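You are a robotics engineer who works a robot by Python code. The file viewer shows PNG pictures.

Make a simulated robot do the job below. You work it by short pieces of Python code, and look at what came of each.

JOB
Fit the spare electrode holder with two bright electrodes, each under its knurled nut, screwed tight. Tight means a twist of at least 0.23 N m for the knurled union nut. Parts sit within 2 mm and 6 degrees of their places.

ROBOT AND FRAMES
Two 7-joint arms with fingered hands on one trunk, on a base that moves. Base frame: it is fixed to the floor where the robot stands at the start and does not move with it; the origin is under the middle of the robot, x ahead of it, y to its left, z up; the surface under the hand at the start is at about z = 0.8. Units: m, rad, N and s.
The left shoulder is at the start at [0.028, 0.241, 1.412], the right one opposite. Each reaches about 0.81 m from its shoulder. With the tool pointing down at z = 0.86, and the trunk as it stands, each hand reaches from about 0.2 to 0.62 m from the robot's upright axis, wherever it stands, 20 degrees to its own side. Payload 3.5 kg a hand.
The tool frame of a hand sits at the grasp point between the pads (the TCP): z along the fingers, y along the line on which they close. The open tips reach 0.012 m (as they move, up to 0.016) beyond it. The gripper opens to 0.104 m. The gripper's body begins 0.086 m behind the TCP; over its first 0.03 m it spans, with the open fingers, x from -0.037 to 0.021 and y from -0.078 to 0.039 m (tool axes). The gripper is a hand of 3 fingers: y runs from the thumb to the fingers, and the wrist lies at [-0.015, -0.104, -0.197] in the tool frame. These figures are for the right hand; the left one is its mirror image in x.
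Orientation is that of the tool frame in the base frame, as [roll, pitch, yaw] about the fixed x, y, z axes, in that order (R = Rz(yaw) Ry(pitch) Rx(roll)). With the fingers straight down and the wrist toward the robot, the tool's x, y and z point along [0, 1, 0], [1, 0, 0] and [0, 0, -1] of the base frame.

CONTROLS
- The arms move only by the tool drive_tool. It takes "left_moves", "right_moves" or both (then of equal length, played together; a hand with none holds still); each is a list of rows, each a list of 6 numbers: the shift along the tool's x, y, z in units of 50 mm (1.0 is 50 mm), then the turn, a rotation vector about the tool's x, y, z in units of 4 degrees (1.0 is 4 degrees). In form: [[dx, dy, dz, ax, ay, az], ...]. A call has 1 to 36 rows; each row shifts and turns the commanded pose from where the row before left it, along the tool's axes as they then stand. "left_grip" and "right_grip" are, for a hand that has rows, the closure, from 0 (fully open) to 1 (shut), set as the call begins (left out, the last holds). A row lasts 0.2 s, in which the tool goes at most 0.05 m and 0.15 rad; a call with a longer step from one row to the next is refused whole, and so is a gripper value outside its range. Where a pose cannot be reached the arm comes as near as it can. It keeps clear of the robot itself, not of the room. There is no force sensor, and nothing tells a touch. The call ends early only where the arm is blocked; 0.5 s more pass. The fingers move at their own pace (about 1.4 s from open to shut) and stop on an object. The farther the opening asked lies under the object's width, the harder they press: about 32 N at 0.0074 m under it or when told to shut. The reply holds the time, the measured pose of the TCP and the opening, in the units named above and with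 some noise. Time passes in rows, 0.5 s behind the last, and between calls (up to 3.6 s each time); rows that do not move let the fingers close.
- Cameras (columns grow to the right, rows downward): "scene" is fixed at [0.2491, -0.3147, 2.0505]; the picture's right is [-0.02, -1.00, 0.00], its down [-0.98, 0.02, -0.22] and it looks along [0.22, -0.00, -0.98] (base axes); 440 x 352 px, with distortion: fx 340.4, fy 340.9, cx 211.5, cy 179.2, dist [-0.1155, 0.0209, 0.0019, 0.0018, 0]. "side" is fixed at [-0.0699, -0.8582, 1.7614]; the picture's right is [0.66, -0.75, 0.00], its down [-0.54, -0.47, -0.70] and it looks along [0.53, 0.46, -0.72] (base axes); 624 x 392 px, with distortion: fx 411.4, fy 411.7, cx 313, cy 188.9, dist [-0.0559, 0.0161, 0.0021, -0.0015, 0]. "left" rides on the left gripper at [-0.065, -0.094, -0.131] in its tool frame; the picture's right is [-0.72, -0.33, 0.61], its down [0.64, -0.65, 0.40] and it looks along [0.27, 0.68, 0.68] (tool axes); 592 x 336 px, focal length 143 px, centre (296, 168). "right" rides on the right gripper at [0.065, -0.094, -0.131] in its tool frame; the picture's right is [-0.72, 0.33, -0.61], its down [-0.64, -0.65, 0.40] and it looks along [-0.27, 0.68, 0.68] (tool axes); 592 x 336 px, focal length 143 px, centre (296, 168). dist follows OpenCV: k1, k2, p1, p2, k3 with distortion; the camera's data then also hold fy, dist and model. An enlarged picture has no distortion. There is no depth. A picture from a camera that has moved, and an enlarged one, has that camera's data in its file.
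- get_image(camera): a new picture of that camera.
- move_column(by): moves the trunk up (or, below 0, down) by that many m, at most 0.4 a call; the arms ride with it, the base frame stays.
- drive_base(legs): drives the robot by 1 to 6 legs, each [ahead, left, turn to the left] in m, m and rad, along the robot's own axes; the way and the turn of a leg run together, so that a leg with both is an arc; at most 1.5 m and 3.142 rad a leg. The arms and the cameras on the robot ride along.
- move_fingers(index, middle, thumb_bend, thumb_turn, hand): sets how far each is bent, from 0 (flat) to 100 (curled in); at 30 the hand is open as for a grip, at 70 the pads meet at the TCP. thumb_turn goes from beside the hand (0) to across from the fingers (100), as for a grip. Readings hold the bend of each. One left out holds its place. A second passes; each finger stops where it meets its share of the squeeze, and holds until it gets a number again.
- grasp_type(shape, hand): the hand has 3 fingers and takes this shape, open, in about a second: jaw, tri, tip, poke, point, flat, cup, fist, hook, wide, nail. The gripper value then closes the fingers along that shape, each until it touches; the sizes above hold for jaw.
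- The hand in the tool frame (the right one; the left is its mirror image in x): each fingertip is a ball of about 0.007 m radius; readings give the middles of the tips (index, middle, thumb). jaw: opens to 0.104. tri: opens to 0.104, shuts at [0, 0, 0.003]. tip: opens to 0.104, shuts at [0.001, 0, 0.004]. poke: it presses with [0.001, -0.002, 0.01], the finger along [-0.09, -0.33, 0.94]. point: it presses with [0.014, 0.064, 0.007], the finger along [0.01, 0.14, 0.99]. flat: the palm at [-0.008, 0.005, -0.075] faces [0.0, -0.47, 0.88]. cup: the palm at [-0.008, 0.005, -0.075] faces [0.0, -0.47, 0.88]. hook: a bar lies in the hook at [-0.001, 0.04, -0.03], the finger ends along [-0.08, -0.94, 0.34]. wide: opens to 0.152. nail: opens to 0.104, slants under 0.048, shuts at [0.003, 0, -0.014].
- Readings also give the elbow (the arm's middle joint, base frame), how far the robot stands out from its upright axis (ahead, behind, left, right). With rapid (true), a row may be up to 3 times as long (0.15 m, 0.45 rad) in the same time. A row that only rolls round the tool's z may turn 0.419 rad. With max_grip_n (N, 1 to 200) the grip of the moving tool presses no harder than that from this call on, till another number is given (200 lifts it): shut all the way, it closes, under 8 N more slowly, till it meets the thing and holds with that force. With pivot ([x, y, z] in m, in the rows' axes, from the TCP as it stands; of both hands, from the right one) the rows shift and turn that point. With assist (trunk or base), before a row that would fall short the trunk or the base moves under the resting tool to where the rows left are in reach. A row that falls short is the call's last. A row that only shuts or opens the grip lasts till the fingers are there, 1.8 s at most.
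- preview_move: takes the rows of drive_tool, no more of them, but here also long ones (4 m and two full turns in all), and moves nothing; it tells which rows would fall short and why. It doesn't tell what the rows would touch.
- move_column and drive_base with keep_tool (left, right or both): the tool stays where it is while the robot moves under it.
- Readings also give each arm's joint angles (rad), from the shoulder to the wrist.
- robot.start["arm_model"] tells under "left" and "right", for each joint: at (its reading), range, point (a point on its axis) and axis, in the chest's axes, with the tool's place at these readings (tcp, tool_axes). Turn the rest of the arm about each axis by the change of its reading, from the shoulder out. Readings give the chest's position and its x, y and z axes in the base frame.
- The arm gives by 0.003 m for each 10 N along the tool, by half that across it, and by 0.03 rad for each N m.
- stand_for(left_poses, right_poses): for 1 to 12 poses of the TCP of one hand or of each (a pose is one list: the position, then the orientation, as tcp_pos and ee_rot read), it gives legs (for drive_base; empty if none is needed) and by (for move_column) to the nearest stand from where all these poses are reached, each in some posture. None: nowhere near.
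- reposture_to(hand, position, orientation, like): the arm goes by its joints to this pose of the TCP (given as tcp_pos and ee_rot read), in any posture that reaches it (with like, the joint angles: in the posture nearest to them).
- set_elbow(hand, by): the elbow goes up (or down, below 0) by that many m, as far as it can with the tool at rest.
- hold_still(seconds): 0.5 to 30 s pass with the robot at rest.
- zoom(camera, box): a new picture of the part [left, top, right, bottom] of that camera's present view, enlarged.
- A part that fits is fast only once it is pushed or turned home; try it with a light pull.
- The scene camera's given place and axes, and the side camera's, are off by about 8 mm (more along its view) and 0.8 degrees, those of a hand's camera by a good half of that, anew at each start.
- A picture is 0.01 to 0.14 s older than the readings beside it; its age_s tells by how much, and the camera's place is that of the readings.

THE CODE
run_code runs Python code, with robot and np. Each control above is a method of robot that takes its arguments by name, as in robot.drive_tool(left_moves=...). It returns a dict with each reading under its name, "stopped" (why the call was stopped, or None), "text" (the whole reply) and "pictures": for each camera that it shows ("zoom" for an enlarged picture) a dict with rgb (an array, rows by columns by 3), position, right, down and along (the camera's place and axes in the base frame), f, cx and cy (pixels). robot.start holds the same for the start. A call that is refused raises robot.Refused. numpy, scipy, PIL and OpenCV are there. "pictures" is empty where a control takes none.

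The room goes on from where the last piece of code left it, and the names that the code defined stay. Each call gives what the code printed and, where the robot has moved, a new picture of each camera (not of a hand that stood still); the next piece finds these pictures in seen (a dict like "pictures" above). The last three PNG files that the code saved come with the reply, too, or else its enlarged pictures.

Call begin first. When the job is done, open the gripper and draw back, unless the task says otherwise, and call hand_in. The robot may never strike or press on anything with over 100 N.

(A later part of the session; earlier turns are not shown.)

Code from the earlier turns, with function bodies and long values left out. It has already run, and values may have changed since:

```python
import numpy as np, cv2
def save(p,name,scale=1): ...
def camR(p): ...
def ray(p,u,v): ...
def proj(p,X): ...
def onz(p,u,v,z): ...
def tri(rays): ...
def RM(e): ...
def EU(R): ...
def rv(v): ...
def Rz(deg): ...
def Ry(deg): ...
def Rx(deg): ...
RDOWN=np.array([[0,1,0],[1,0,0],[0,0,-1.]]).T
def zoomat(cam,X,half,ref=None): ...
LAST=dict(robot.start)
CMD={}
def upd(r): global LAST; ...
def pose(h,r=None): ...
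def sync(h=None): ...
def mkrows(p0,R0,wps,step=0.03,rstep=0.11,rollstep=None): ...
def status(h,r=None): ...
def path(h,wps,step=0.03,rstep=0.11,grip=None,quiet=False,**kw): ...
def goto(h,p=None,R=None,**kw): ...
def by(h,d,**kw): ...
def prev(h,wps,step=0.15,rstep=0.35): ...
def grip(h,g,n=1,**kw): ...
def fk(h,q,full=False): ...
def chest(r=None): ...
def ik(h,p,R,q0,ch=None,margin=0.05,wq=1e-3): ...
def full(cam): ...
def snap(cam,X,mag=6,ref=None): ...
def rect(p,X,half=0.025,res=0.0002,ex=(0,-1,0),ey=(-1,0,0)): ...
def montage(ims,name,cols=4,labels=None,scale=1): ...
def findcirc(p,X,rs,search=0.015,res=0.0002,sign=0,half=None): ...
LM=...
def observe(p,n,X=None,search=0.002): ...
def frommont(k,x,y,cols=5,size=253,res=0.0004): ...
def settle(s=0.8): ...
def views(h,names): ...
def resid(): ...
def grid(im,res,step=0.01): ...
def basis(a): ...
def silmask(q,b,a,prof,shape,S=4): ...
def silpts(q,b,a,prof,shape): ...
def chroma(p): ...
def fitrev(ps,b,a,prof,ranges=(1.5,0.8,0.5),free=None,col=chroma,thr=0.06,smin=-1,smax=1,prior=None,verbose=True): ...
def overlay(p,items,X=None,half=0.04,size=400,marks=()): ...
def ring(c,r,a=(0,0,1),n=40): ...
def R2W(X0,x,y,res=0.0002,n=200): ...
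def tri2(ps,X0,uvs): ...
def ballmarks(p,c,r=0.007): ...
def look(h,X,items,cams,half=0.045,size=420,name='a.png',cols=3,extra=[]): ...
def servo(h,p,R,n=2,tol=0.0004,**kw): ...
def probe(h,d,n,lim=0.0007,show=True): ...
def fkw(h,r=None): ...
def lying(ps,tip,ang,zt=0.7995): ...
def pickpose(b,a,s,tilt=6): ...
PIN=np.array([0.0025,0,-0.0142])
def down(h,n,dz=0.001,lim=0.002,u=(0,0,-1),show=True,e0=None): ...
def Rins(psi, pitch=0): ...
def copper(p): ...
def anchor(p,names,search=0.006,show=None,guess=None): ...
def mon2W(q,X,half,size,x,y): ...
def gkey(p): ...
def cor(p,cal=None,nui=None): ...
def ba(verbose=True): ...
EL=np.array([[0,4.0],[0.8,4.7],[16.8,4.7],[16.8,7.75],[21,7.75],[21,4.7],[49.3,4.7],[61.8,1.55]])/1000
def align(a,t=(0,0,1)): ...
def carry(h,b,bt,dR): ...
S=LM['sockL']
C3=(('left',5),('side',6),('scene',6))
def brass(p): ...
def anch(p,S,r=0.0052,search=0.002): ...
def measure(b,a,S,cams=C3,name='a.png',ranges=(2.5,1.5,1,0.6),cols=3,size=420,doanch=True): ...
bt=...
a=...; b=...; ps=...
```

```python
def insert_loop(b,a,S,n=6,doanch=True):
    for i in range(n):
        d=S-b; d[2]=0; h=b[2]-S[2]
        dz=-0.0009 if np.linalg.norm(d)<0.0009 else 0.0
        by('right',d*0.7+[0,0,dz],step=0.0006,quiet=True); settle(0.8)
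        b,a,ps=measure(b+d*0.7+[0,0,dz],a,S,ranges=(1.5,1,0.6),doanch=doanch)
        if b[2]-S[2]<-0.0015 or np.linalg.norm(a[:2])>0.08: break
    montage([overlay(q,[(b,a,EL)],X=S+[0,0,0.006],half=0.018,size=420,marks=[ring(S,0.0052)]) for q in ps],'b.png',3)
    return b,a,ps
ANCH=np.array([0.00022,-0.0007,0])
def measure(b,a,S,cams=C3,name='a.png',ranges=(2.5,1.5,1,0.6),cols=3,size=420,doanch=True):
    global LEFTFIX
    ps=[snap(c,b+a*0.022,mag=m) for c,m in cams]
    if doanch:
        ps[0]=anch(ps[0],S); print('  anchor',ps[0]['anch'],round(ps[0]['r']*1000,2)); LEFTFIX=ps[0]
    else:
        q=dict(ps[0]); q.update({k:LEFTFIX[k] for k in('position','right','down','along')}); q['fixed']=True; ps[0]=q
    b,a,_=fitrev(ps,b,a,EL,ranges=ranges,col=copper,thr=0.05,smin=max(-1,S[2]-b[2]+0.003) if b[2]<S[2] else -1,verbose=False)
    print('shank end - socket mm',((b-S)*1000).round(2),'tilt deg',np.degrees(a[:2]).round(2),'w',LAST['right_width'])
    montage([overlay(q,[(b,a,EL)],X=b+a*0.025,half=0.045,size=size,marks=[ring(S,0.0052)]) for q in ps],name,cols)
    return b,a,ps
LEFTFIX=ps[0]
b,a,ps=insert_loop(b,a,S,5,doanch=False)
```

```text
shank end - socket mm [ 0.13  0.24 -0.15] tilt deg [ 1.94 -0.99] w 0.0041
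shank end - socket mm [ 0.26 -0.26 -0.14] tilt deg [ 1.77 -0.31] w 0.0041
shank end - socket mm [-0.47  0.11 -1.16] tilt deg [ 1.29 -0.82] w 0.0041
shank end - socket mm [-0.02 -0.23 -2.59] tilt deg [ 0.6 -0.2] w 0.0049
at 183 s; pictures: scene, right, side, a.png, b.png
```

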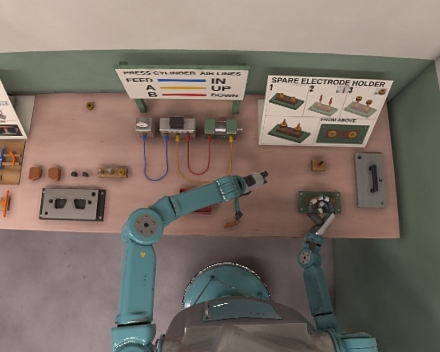

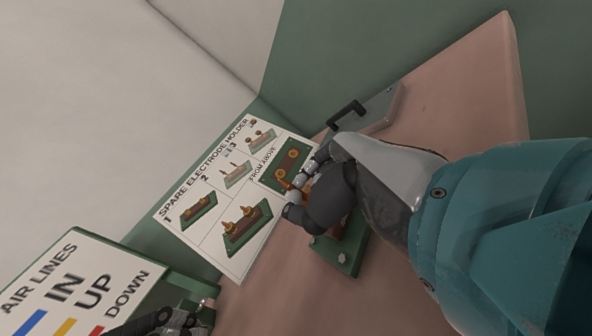

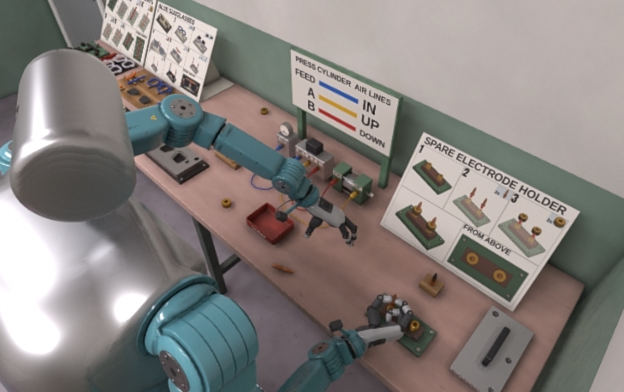

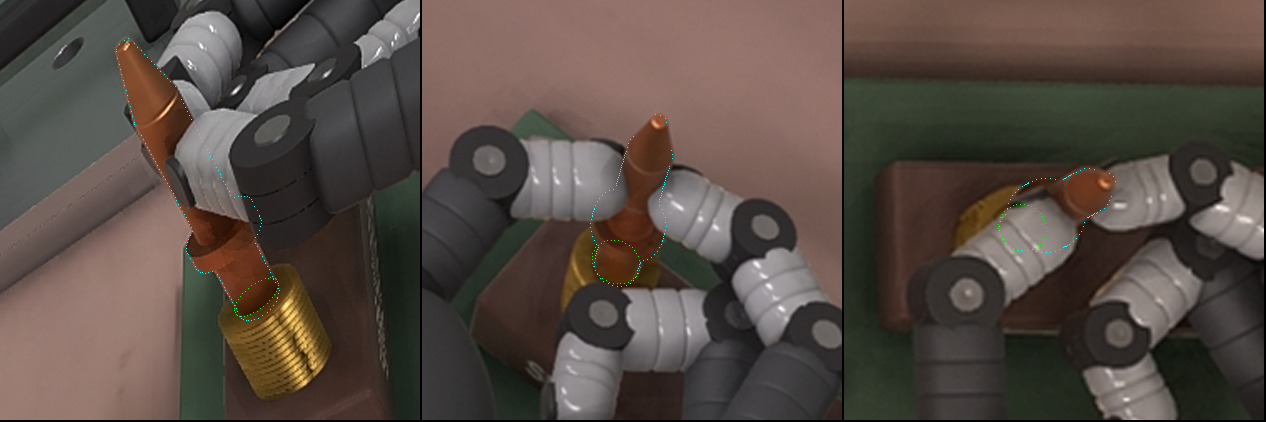

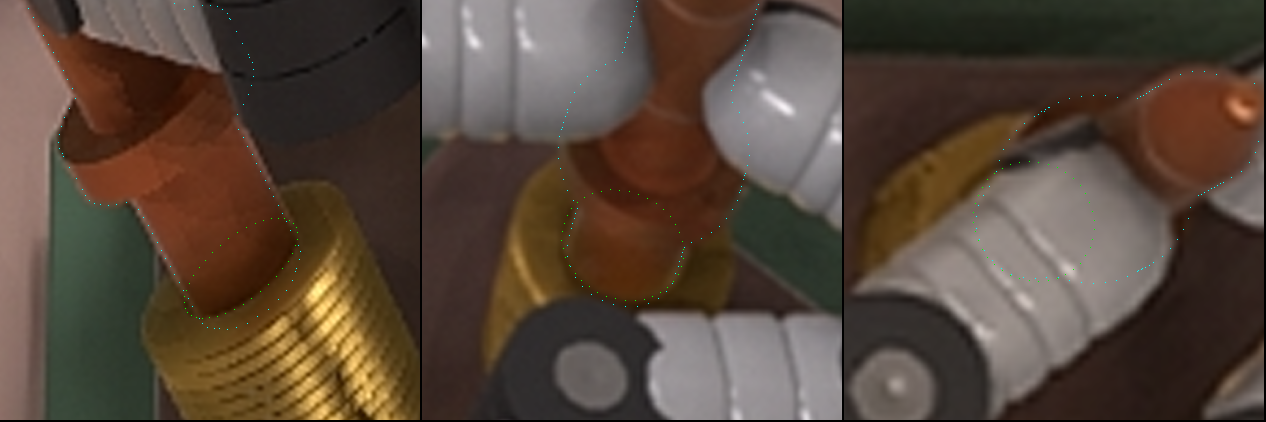

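```python
for i in range(5):
    h=b[2]-S[2]; dz=-min(0.003,h+0.0168)
    if dz>-0.0004: break
    by('right',[-a[0]*0.02,-a[1]*0.02,dz],step=0.001); settle(0.8)
    bo=b; b,a,ps=measure(b+[0,0,dz],a,S,ranges=(2.5,1.5,1,0.6),doanch=False)
    if (b[2]-bo[2])>dz*0.4 or np.linalg.norm(a[:2])>0.06: break
```

```text
t=184.7 right p=[ 0.4388 -0.6802  0.8802] e=[ -33.8  -85.5 -126.2] w=0.004 q=[-0.17  0.15 -0.1   1.48  0.97  0.53  0.87] | err mm [-0.3 -1.1 -0.1] deg [-0.24 -0.03  0.04]
shank end - socket mm [-0.45  0.1  -6.87] tilt deg [3.53 0.37] w 0.004
at 185 s; pictures: scene, right, side, a.png
```

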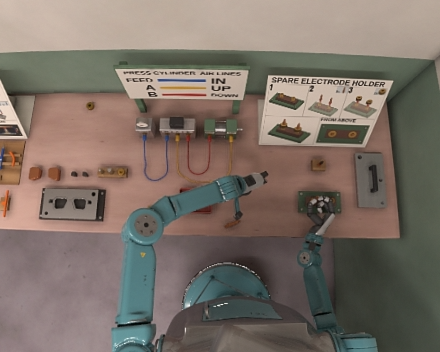

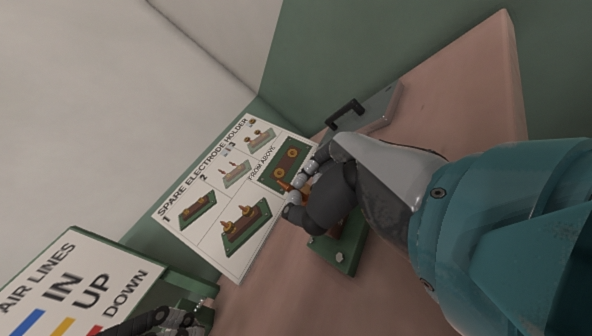

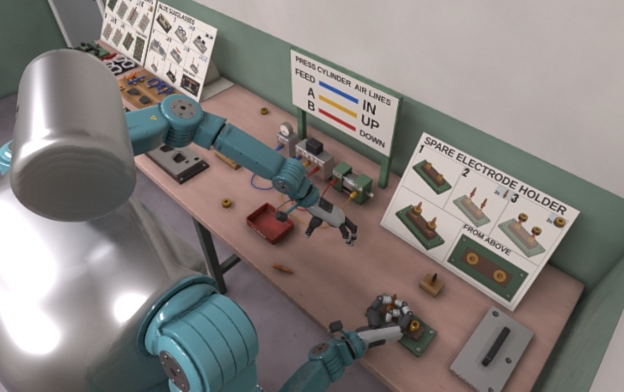

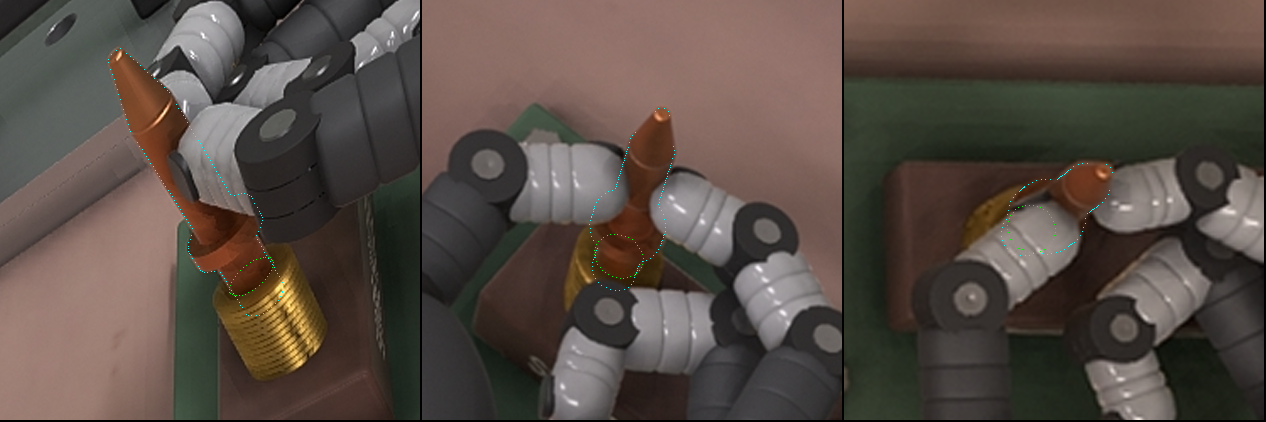

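```python
for i in range(4):
    h=b[2]-S[2]; dz=-min(0.003,h+0.0168)
    if dz>-0.0004: break
    by('right',[-a[0]*0.012,-a[1]*0.012,dz],step=0.001); settle(0.8)
    bo=b; b,a,ps=measure(b+[0,0,dz],a,S,ranges=(3,2.5,1.5,1,0.6),doanch=False)
    if (b[2]-bo[2])>dz*0.4 or np.linalg.norm(a[:2])>0.09 or LAST['right_width']<0.002: break
```

```text
t=186.5 right p=[ 0.4376 -0.6814  0.8765] e=[ -33.8  -85.5 -126.2] w=0.004 q=[-0.16  0.16 -0.1   1.47  0.97  0.54  0.88] | err mm [-0.8 -2.2 -0.8] deg [-0.24 -0.03  0.04]
shank end - socket mm [-0.21  0.08 -9.97] tilt deg [3.31 0.13] w 0.004
t=188.6 right p=[ 0.4368 -0.6803  0.8739] e=[ -33.8  -85.5 -126.1] w=0.0041 q=[-0.16  0.16 -0.11  1.46  0.96  0.55  0.89] | err mm [-0.9 -1.1 -0.4] deg [-0.24 -0.03  0.15]
shank end - socket mm [ -0.01   0.85 -11.78] tilt deg [ 2.01 -1.38] w 0.0048
t=190.6 right p=[ 0.4369 -0.6809  0.8706] e=[ -32.1  -85.7 -127.6] w=0.0048 q=[-0.16  0.16 -0.12  1.44  0.96  0.56  0.9 ] | err mm [-0.4 -2.  -0.7] deg [-0.45 -0.03  0.26]
shank end - socket mm [ -0.61   4.35 -14.83] tilt deg [ 1.88 -4.24] w 0.0048
t=192.2 right p=[ 0.4375 -0.6795  0.8703] e=[ -32.7  -85.7 -127.1] w=0.0049 q=[-0.16  0.16 -0.12  1.44  0.96  0.57  0.9 ] | err mm [ 0.6 -1.5  0.9] deg [-0.43  0.    0.26]
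shank end - socket mm [ -1.25   6.8  -16.13] tilt deg [ 3.7  -6.48] w 0.0038
at 193 s; pictures: scene, right, side, a.png
```

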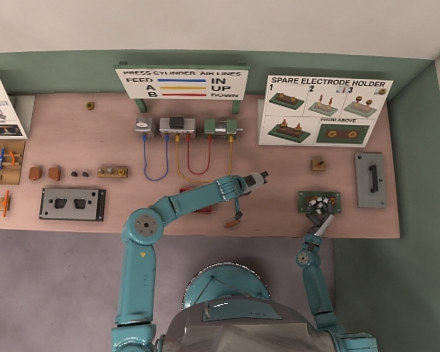

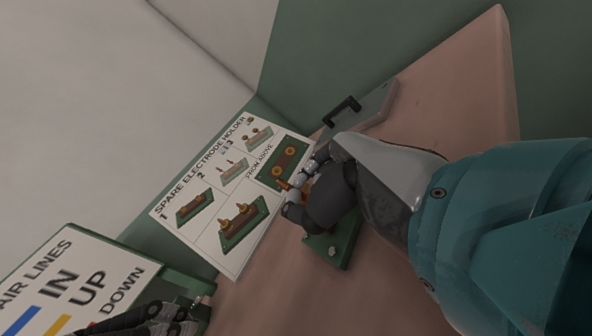

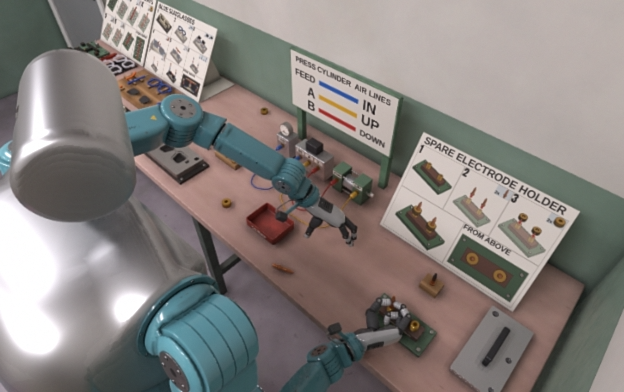

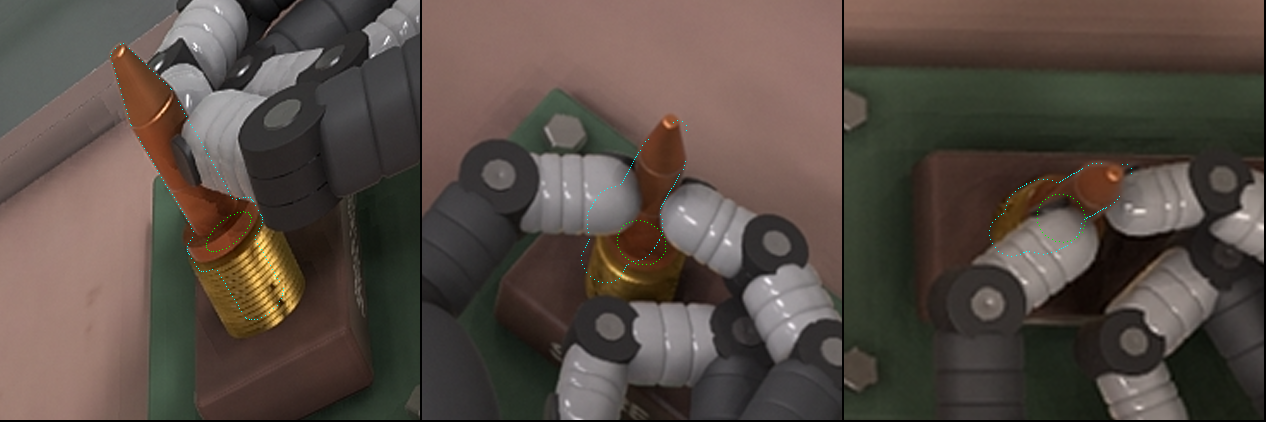

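```python
grip('right',0.72,n=3,max_grip_n=10); settle(0.5)
Rr=CMD['right'][1]
by('right',np.array([0,0,0.012])-Rr[:,2]*0.004,step=0.004)
by('right',np.array([0,0,0.04])-Rr[:,2]*0.02,step=0.01)
by('right',[-0.02,-0.02,0.02],step=0.02); settle(1.0)
b,a,ps=measure(S+[0,0,-0.0168],np.array([0,0,1.]),S,ranges=(1.5,1,0.6),doanch=False)
```

```text
t=194.7 right p=[ 0.4366 -0.6785  0.8696] e=[ -34.   -85.6 -125.8] w=0.0286 q=[-0.15  0.16 -0.12  1.44  0.96  0.57  0.9 ] | err mm [-0.3 -0.5  0.2] deg [-0.27  0.02  0.21]
  tips [[0.0017, 0.0219, -0.0126], [-0.0089, -0.0041, -0.0468], [0.0014, -0.0221, -0.0155]] bend [70.0, 93.0, 50.0, 100.0]
t=196.3 right p=[ 0.4332 -0.6811  0.881 ] e=[ -34.   -85.6 -125.8] w=0.0286 q=[-0.18  0.15 -0.09  1.5   0.97  0.53  0.86] | err mm [ 0.1 -1.7 -0.1] deg [-0.27  0.02  0.21]
t=197.9 right p=[ 0.4149 -0.6854  0.9188] e=[ -34.5  -85.7 -125.4] w=0.0286 q=[-0.29  0.1   0.01  1.73  1.03  0.39  0.74] | err mm [ 0.5  0.8 -1. ] deg [-0.3   0.08  0.04]
t=198.8 right p=[ 0.3956 -0.7085  0.94  ] e=[ -33.   -85.7 -126.7] w=0.0286 q=[-0.37  0.12  0.08  1.84  1.07  0.32  0.73] | err mm [ 1.2 -2.3  0.2] deg [-0.37 -0.01  0.26]
shank end - socket mm [  0.41  -0.01 -16.91] tilt deg [-0.63  0.58] w 0.0286
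at 200 s; pictures: scene, right, side, a.png
```

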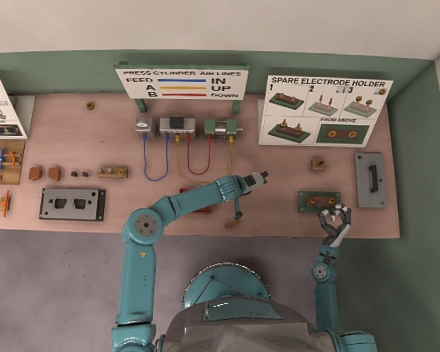

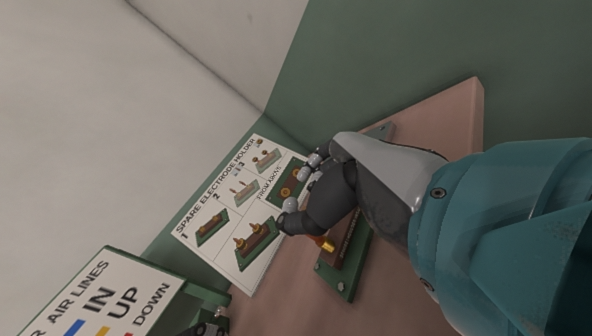

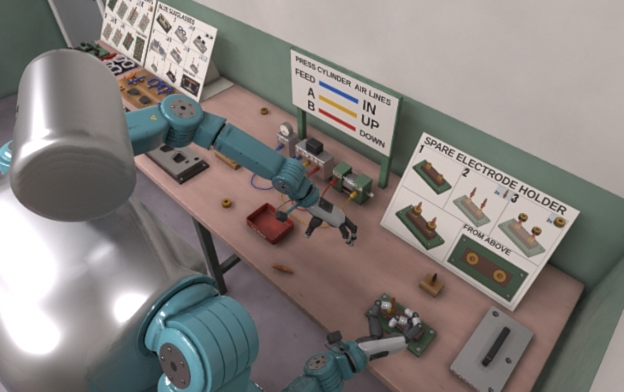

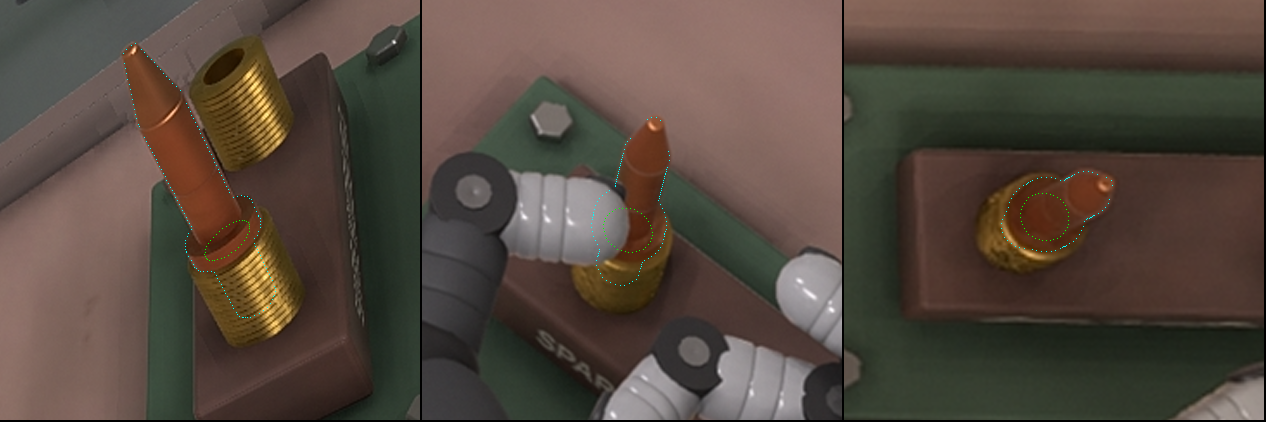

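```python
path('right',[([0.43,-0.72,0.98],Rins(30)),([0.43,-0.70,0.98],RDOWN)],step=0.03,rstep=0.1)
goto('left',[0.42,-0.28,0.93],Rz(-40)@RDOWN); settle(1.0)
E2=np.array([0.355,-0.385,0.805])
ps=[snap('scene',E2),snap('side',E2),snap('left',E2,mag=4)]
montage([grid(rect(p,E2,0.04,0.0002),0.0002) for p in ps],'a.png',3)
```

```text
t=204.9 right p=[ 0.4299 -0.7002  0.98  ] e=[180.    0.1  90. ] w=0.0289 q=[ 0.34  0.78 -0.2   2.09  0.6  -1.46  0.51] | err mm [-0.1 -0.2  0. ] deg [-0.11 -0.03 -0.05]
t=206.8 left p=[ 0.4187 -0.2787  0.929 ] e=[179.9  -0.1  50. ] w=0.099 q=[ 1.55  0.72 -1.96  1.94  0.78 -0.7   0.92] | err mm [-1.3  1.3 -1. ] deg [-0.01 -0.11  0.02]
at 208 s; pictures: scene, right, left, side, a.png
```

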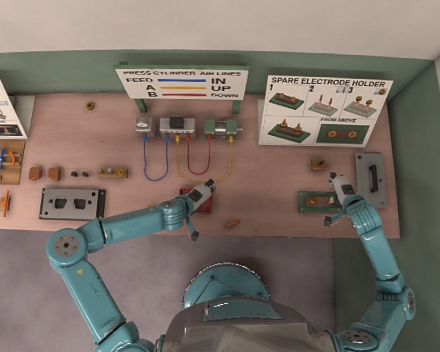

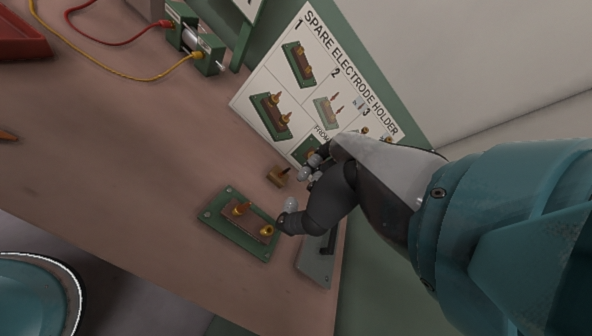

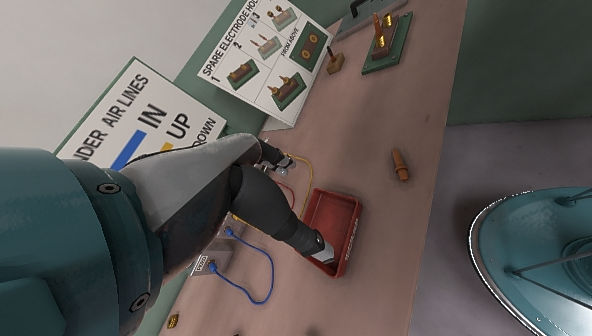

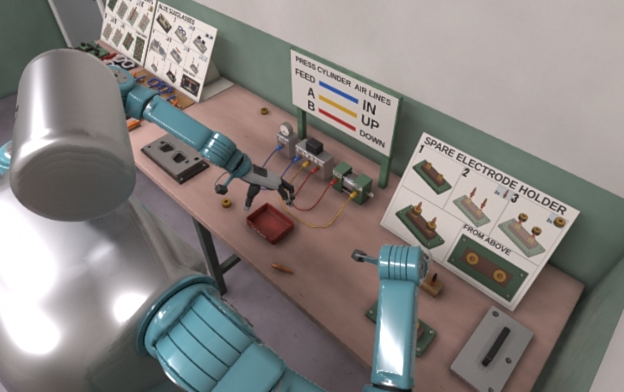

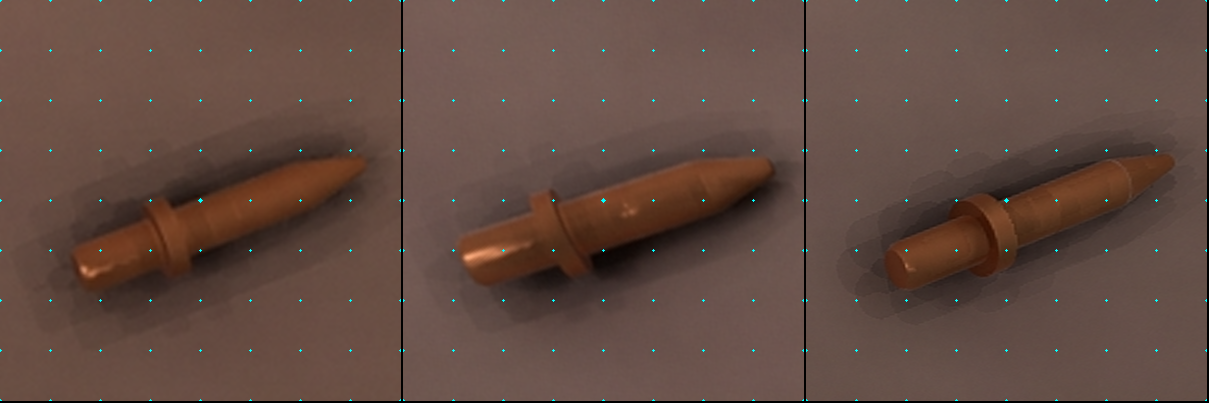

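```python
E2b,E2a=lying(ps,(0.3625,-0.418),-69,zt=0.7998)
montage([overlay(p,[(E2b,E2a,EL)]) for p in ps],'a.png',3)
G2,RG2,yaw2=pickpose(E2b,E2a,0.036); tcp2=G2-RG2@PIN; print(G2,yaw2,tcp2)
cp,cR=chest()
for dx,dy in [(0,0),(0.05,0),(0.05,0.15),(0.03,0.3),(0.08,0.1)]:
    ch=(cp+[dx,dy,0],cR); q=LAST['right_joint angles']; out=[]
    for yw,z in [(60,0.9),(120,0.9),(160,0.88),(yaw2,0.86),(yaw2,0.793)]:
        q,e=ik('right',[tcp2[0],tcp2[1],z],Rz(yw-yaw2)@RG2,q,ch); out.append(round(e,3))
    print(dx,dy,out,q.round(2),(ch[0]+cR@fk('right',q,True)[2][3]).round(2))
```

```text
fit b [ 0.3405 -0.361   0.8096] a [ 0.3631 -0.9258 -0.1052] n [163, 139, 136] med mm 0.159
[ 0.3536 -0.3943  0.8058] 201.4159018996329 [ 0.3521 -0.3906  0.792 ]
0 0 [np.float64(0.0), np.float64(0.0), np.float64(0.0), np.float64(0.0), np.float64(0.019)] [ 1.08 -0.35 -1.57  0.24  1.49 -1.69 -2.91] [ 0.24 -0.49  1.13]
0.05 0 [np.float64(0.0), np.float64(0.0), np.float64(0.0), np.float64(0.0), np.float64(0.0)] [ 0.96 -0.1  -1.44  0.85  1.36 -1.76 -2.57] [ 0.29 -0.57  1.09]
0.05 0.15 [np.float64(0.0), np.float64(0.0), np.float64(0.0), np.float64(0.0), np.float64(0.0)] [ 0.91  0.38 -1.37  1.3   1.35 -1.81 -2.61] [ 0.28 -0.56  1.08]
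0.03 0.3 [np.float64(0.0), np.float64(0.0), np.float64(0.0), np.float64(0.0), np.float64(0.0)] [ 0.88  0.66 -1.28  1.28  1.29 -1.82 -2.93] [ 0.23 -0.49  1.1 ]
0.08 0.1 [np.float64(0.0), np.float64(0.0), np.float64(0.0), np.float64(0.0), np.float64(0.0)] [ 0.89  0.29 -1.42  1.35  1.36 -1.78 -2.46] [ 0.31 -0.58  1.07]
at 208 s; pictures: a.png
```

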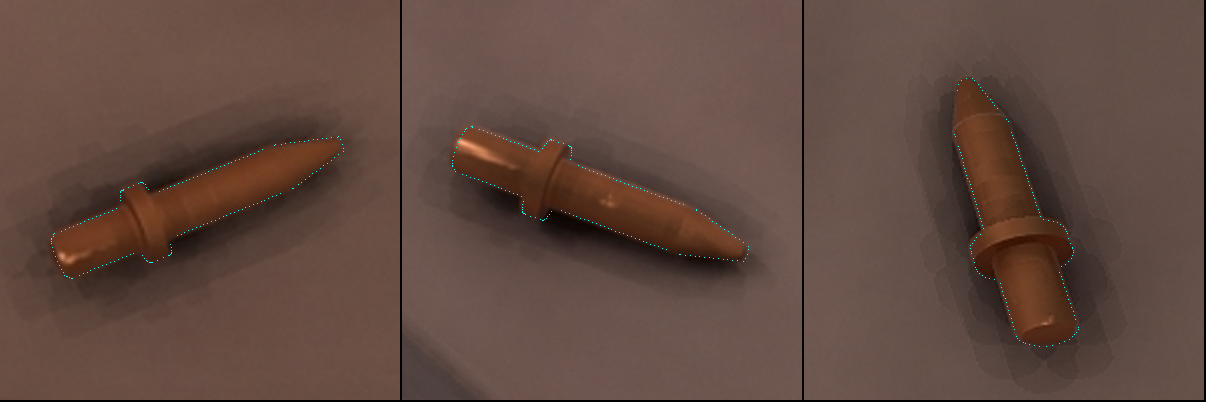

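```python
goto('left',[0.37,-0.20,0.97],Rz(-40)@RDOWN)
r=upd(robot.drive_base(legs=[[0.06,0.12,0]])); settle(1.0); sync(); print(LAST['robot x, y, heading'],LAST['stands out']); status('right'); status('left')
wps=[([0.40,-0.50,0.94],Rz(70)@RDOWN),([0.37,-0.44,0.91],Rz(140)@RDOWN),(tcp2+[0,0,0.07],RG2)]
r=prev('right',wps+[(tcp2,RG2)],step=0.05,rstep=0.14)
```

```text
t=209.7 left p=[ 0.3702 -0.1992  0.9689] e=[-179.9    0.    49.9] w=0.099 q=[ 1.7   1.06 -2.04  2.21  0.87 -0.68  0.76] | err mm [ 0.2  0.8 -1.1] deg [ 0.06  0.07 -0.1 ]
[0.021, -0.2677, 0.005] [0.531, 0.24, 0.562, 0.526]
t=212.3 right p=[ 0.489  -0.583   0.9786] e=[180.    0.1  89.8] w=0.0289 q=[ 0.34  0.78 -0.21  2.09  0.6  -1.46  0.51] | err mm [0. 0. 0.] deg [0. 0. 0.]
t=212.3 left p=[ 0.4287 -0.0799  0.9681] e=[-180.     0.1   49.8] w=0.099 q=[ 1.7   1.06 -2.04  2.21  0.87 -0.68  0.76] | err mm [0. 0. 0.] deg [0. 0. 0.]
every row is in reach
right fingertips at the last pose, as now bent (base frame): [[0.332, -0.402, 0.805], [0.354, -0.386, 0.84], [0.373, -0.386, 0.807]]
at 212 s; pictures: scene, right, left, side
```

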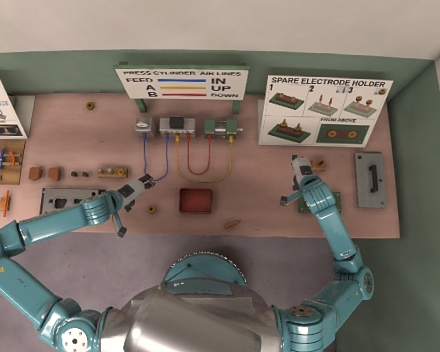

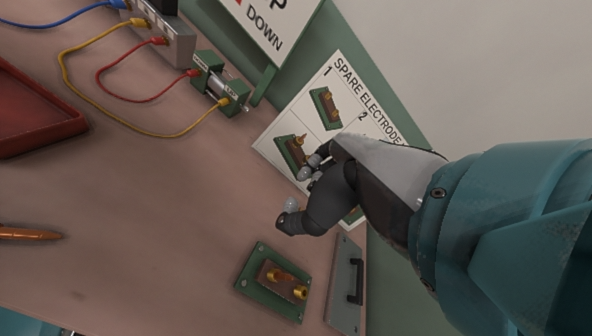

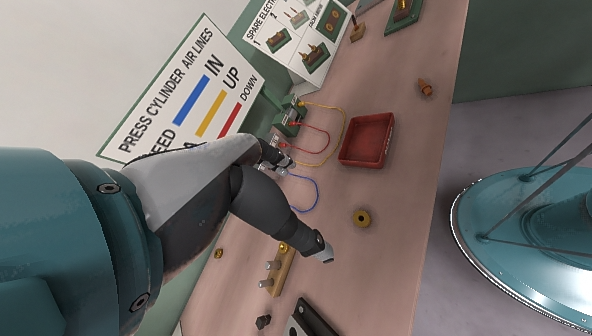

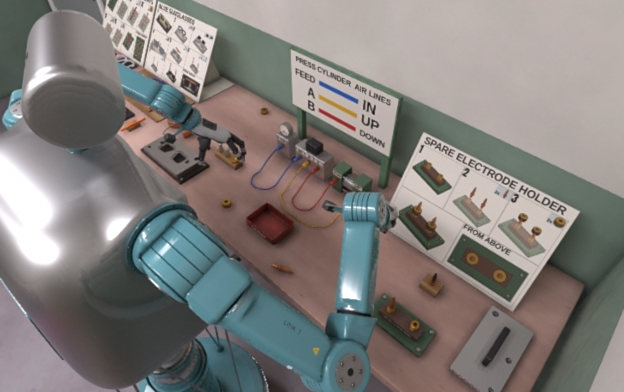

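```python
path('right',wps,step=0.025,rstep=0.1,grip=0.78); settle(0.8)
servo('right',tcp2+[0,0,0.018],RG2,n=2,step=0.012)
ps=look('right',G2+[0,0,0.008],[(E2b,E2a,EL)],['right','left','side'],half=0.04,cols=3,size=420,name='b.png')
```

```text
t=221.0 right p=[ 0.3526 -0.3908  0.8619] e=[-180.     6.1  -68.4] w=0.0236 q=[ 1.1   0.4  -1.51  1.52  1.59 -1.8  -2.39] | err mm [ 0.5 -0.2 -0.1] deg [ 0.08 -0.    0.23]
servo right: p=[ 0.3517 -0.3901  0.8103] miss mm [-0.4  0.5  0.3] deg [ 0.15 -0.04 -0.35] q=[ 1.03  0.35 -1.55  1.36  1.51 -1.72 -2.48]
at 225 s; pictures: scene, right, side, b.png
```

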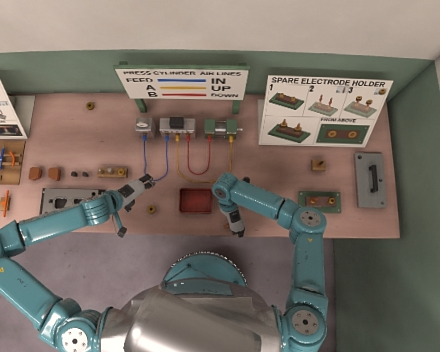

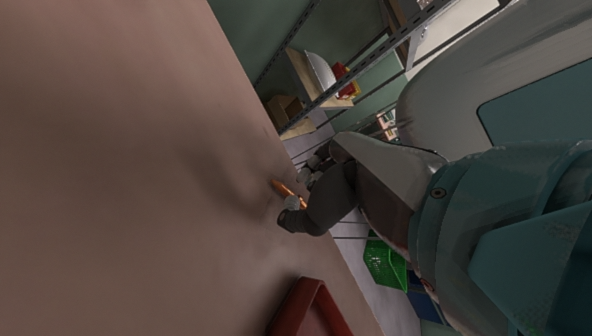

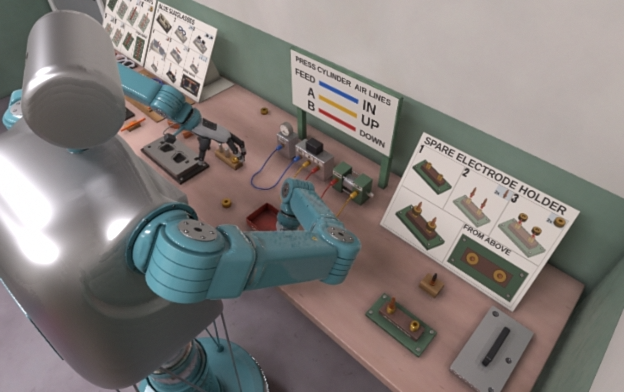

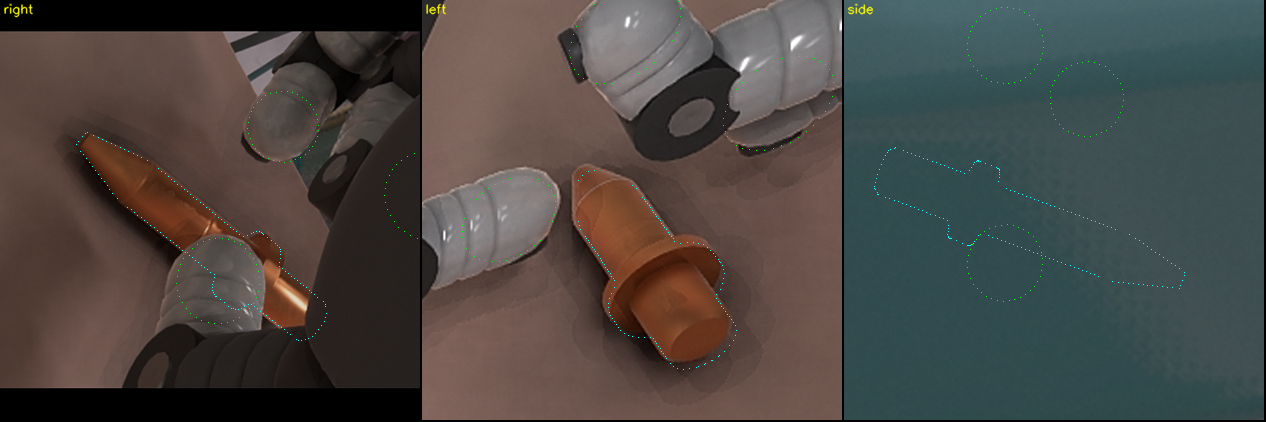

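```python
e0=pose('right')[0]-CMD['right'][0]
by('right',[0,0,-0.013],step=0.003)
print(down('right',8,lim=0.0023,e0=e0)); print(LAST['right_fingertips'])
ps=look('right',G2+[0,0,0.004],[(E2b,E2a,EL)],['right','left'],half=0.04,cols=3,size=500,name='b.png')
```

```text
t=226.0 right p=[ 0.353  -0.391   0.7976] e=[-179.9    6.1  -68.9] w=0.0236 q=[ 1.01  0.33 -1.56  1.32  1.49 -1.7  -2.52] | err mm [0.3 0.  0.4] deg [ 0.32 -0.05 -0.07]
[ 0.3513 -0.3915  0.7956] lag mm [-0.4 -1.4 -0.7] w 0.0236 [ 0.3 -0.  -0.1]
[ 0.3528 -0.3912  0.7945] lag mm [ 1.  -1.1 -0.8] w 0.0236 [ 0.3 -0.  -0.1]
[ 0.352  -0.3906  0.7946] lag mm [ 0.3 -0.5  0.3] w 0.0236 [ 0.3 -0.  -0.1]
[ 0.351  -0.3904  0.7936] lag mm [-0.7 -0.3  0.3] w 0.0237 [ 0.2 -0.1 -0.1]
[ 0.3509 -0.3906  0.7936] lag mm [-0.8 -0.5  1.3] w 0.0231 [ 0.2  0.  -0.2]
[ 0.3507 -0.3906  0.7936] lag mm [-1.  -0.5  2.3] w 0.0229 [ 0.2  0.  -0.2]
True
[[0.0018, 0.0176, -0.0132], [-0.0095, -0.0036, -0.0482], [0.0025, -0.0188, -0.0152]]
at 232 s; pictures: scene, right, side, b.png
```

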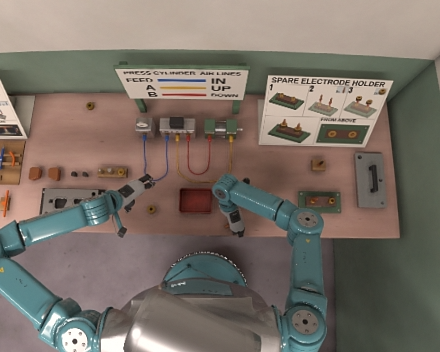

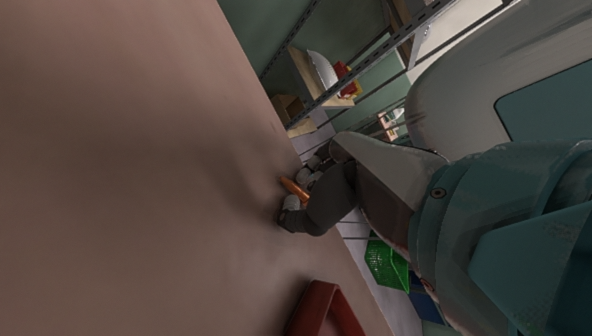

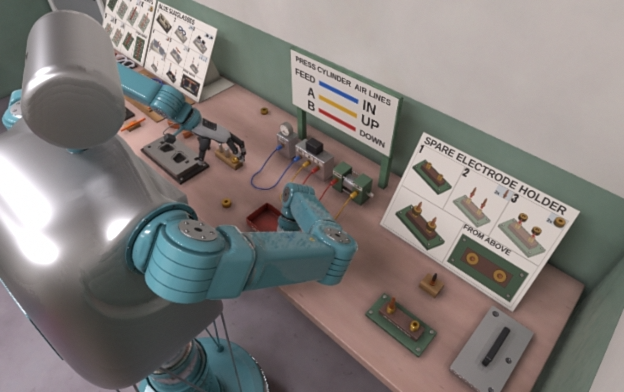

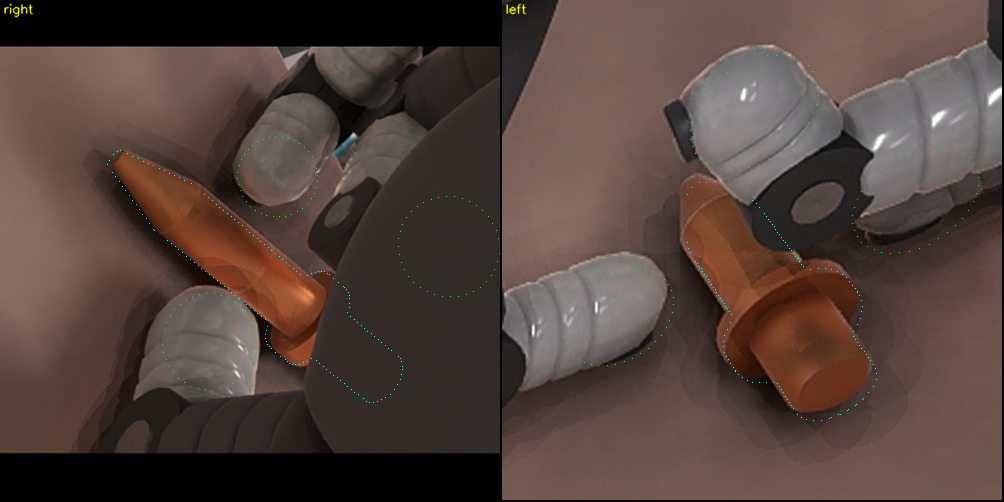

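```python
grip('right',1.0,n=1,max_grip_n=5); settle(1.2); status('right')
by('right',[0,0,0.012],step=0.006); settle(0.5); status('right')
if LAST['right_width']>0.003:
    grip('right',1.0,n=4,max_grip_n=9); settle(1.0)
ps=look('right',G2+[0,0,0.012],[(E2b+[0,0,0.010],E2a,EL)],['right','left'],half=0.04,cols=3,size=500,name='b.png')
```

```text
t=233.4 right p=[ 0.3515 -0.3914  0.7936] e=[180.   6. -69.] w=0.0071 q=[ 1.01  0.33 -1.56  1.3   1.49 -1.7  -2.52] | err mm [-1.2 -0.4  2.4] deg [ 0.16  0.03 -0.17]
  tips [[0.0039, 0.0092, -0.0152], [-0.0091, -0.0033, -0.0531], [0.0032, -0.0124, -0.016]] bend [75.0, 97.0, 50.0, 100.0]
t=234.6 right p=[ 0.3516 -0.3914  0.7937] e=[180.   6. -69.] w=0.0068 q=[ 1.01  0.33 -1.56  1.3   1.49 -1.7  -2.52] | err mm [-1.1 -0.4  2.5] deg [ 0.16  0.03 -0.17]
t=235.3 right p=[ 0.3523 -0.3897  0.8027] e=[-179.8    6.   -68.9] w=0.0062 q=[ 1.02  0.34 -1.55  1.34  1.5  -1.71 -2.5 ] | err mm [-0.4  1.3 -0.5] deg [ 0.25 -0.19 -0.14]
t=235.8 right p=[ 0.3523 -0.3898  0.8026] e=[-179.9    6.1  -68.9] w=0.0062 q=[ 1.02  0.34 -1.55  1.34  1.5  -1.71 -2.5 ] | err mm [-0.4  1.2 -0.6] deg [ 0.32 -0.05 -0.13]
t=236.8 right p=[ 0.3523 -0.3897  0.8025] e=[-179.9    6.1  -68.9] w=0.0043 q=[ 1.02  0.34 -1.55  1.34  1.5  -1.71 -2.5 ] | err mm [-0.4  1.3 -0.7] deg [ 0.32 -0.05 -0.13]
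  tips [[0.0039, 0.0084, -0.0144], [-0.0089, -0.0029, -0.0574], [0.0032, -0.0108, -0.0152]] bend [75.0, 100.0, 50.0, 100.0]
at 238 s; pictures: scene, right, side, b.png
```

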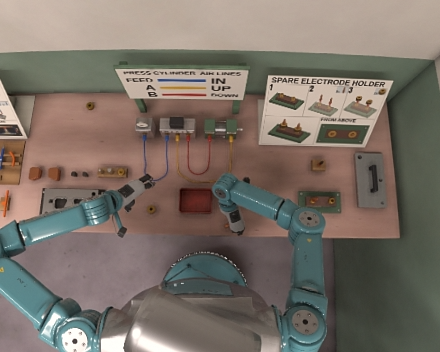

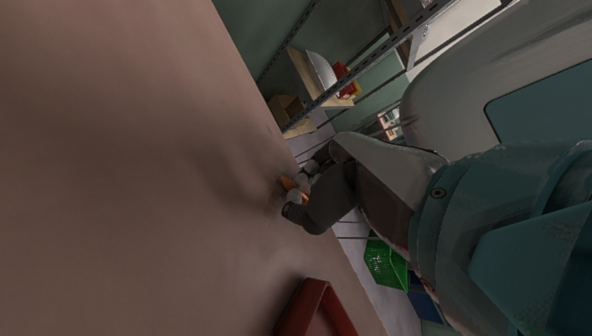

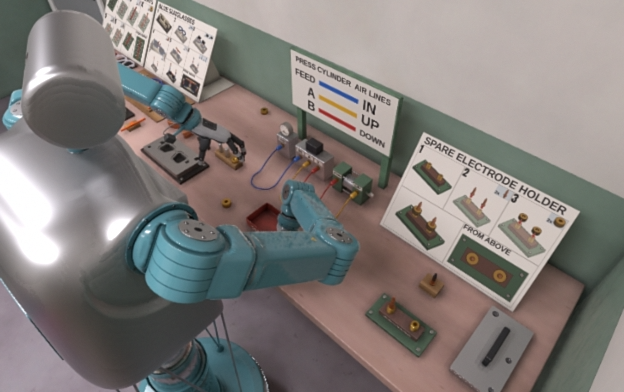

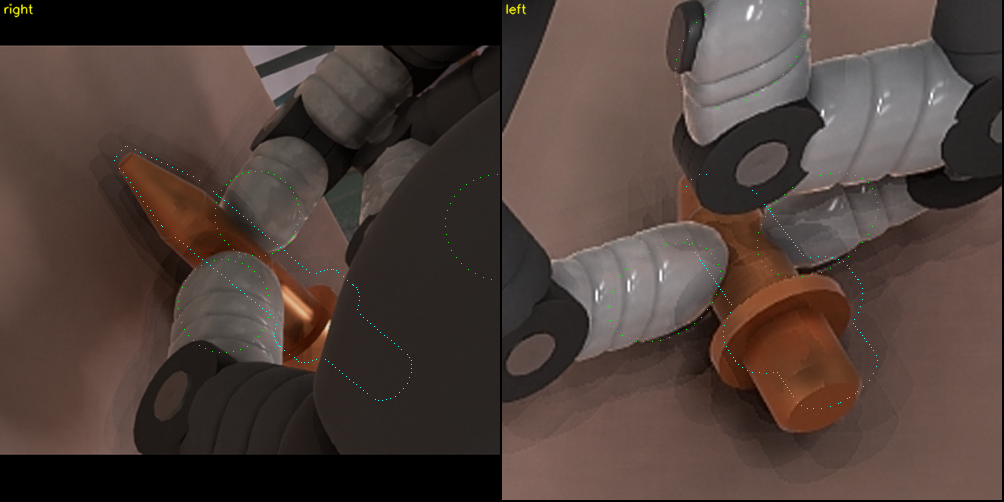

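```python
def inhand_pic(): 
    p,R=pose('right'); return robot.zoom(camera='right',box=[245,165,345,221])['pictures']['zoom']['rgb']
i0=inhand_pic()
by('right',[0.0,0,0.008],step=0.008); by('right',[0.05,-0.03,0.0],step=0.01); settle(2.0); i1=inhand_pic(); settle(3.0); i2=inhand_pic(); status('right')
montage([i0,i1,i2],'a.png',2)
```

```text
t=238.4 right p=[ 0.3521 -0.3899  0.8113] e=[-179.9    6.   -68.9] w=0.0043 q=[ 1.03  0.35 -1.54  1.37  1.51 -1.72 -2.48] | err mm [-0.6  1.1  0.1] deg [ 0.21 -0.09 -0.13]
t=240.0 right p=[ 0.4023 -0.4207  0.8115] e=[180.    6.1 -69. ] w=0.0043 q=[ 1.09  0.32 -1.54  1.13  1.52 -1.74 -2.69] | err mm [-0.4  0.3  0.3] deg [ 0.27  0.07 -0.17]
t=245.0 right p=[ 0.4021 -0.4205  0.8116] e=[-179.9    6.1  -68.9] w=0.0045 q=[ 1.09  0.32 -1.54  1.14  1.52 -1.74 -2.69] | err mm [-0.6  0.5  0.4] deg [ 0.32 -0.05 -0.13]
at 245 s; pictures: scene, right, side, a.png
```

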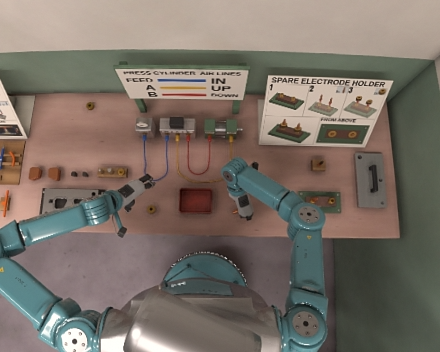

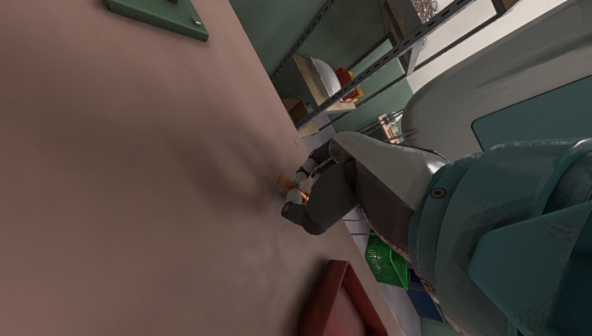

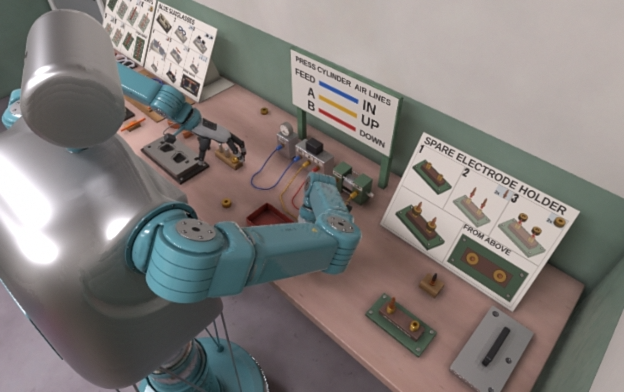

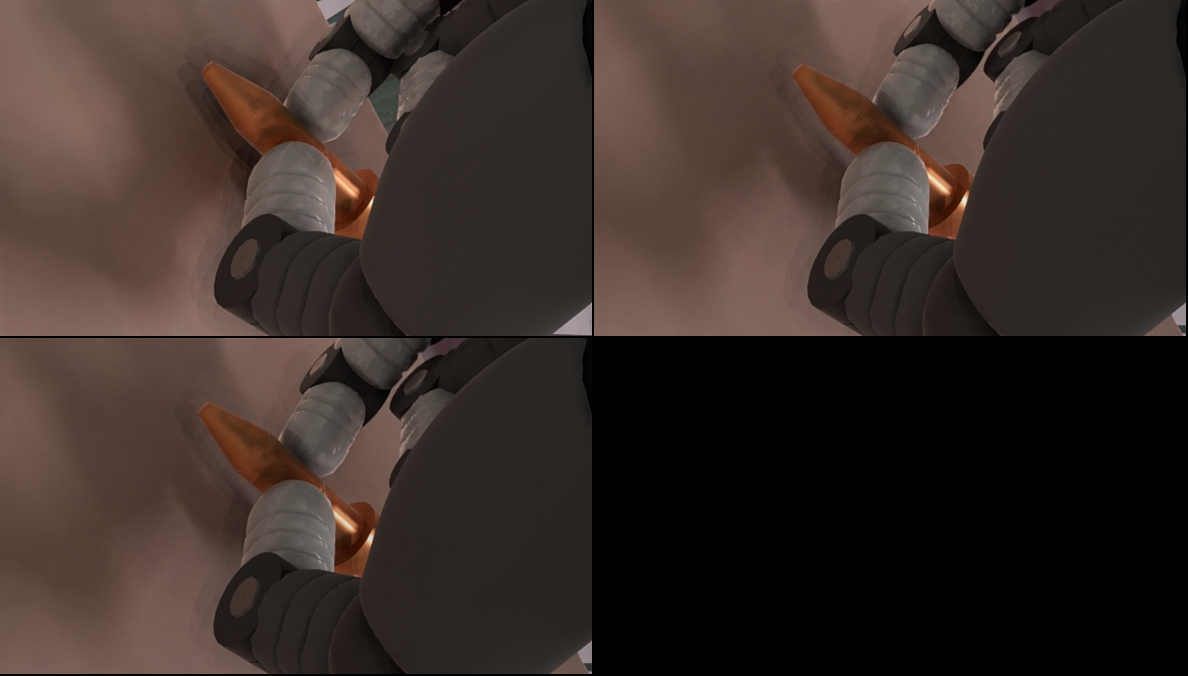

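```python
path('right',[([0.402,-0.42,0.86],RG2),([0.41,-0.45,0.88],Rz(140)@RDOWN),([0.42,-0.48,0.90],Rz(70)@RDOWN),([0.48,-0.55,0.95],RDOWN)],step=0.02,rstep=0.08)
r=upd(robot.drive_base(legs=[[-0.06,-0.13,0]])); settle(1.0); sync(); print(LAST['robot x, y, heading'],LAST['stands out']); status('right')
S=LM['sockR']; RI=Rins(25); tR=S+[0,0,0.036]-RI@PIN
wr=[([0.44,-0.75,0.97],CMD['right'][1]),([0.44,-0.75,0.97],RI),(tR+[0,0,0.03],RI)]
prev('right',wr+[(tR+[0,0,-0.017],RI)],step=0.05,rstep=0.14)
wl=[([0.42,-0.35,0.95],Rz(-55)@RDOWN),([0.45,-0.50,0.88],Rz(-57)@RDOWN)]
prev('left',wl)
```

```text
t=255.7 right p=[ 0.4794 -0.5487  0.9481] e=[-179.9    0.    89.8] w=0.0044 q=[ 0.78  1.12 -1.    2.12  0.61 -1.17  1.02] | err mm [-0.6  1.3 -1.9] deg [ 0.    0.09 -0.22]
[-0.0413, -0.3962, 0.002] [0.51, 0.24, 0.562, 0.574]
t=258.3 right p=[ 0.419  -0.68    0.9477] e=[-179.8    0.    89.8] w=0.0044 q=[ 0.78  1.12 -1.    2.12  0.61 -1.17  1.02] | err mm [0. 0. 0.] deg [0. 0. 0.]
every row is in reach
right fingertips at the last pose, as now bent (base frame): [[0.428, -0.758, 0.873], [0.383, -0.768, 0.858], [0.419, -0.741, 0.872]]
every row is in reach
left fingertips at the last pose, as now bent (base frame): [[0.476, -0.554, 0.877], [0.49, -0.545, 0.876], [0.417, -0.452, 0.878]]
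at 258 s; pictures: scene, right, left, side
```

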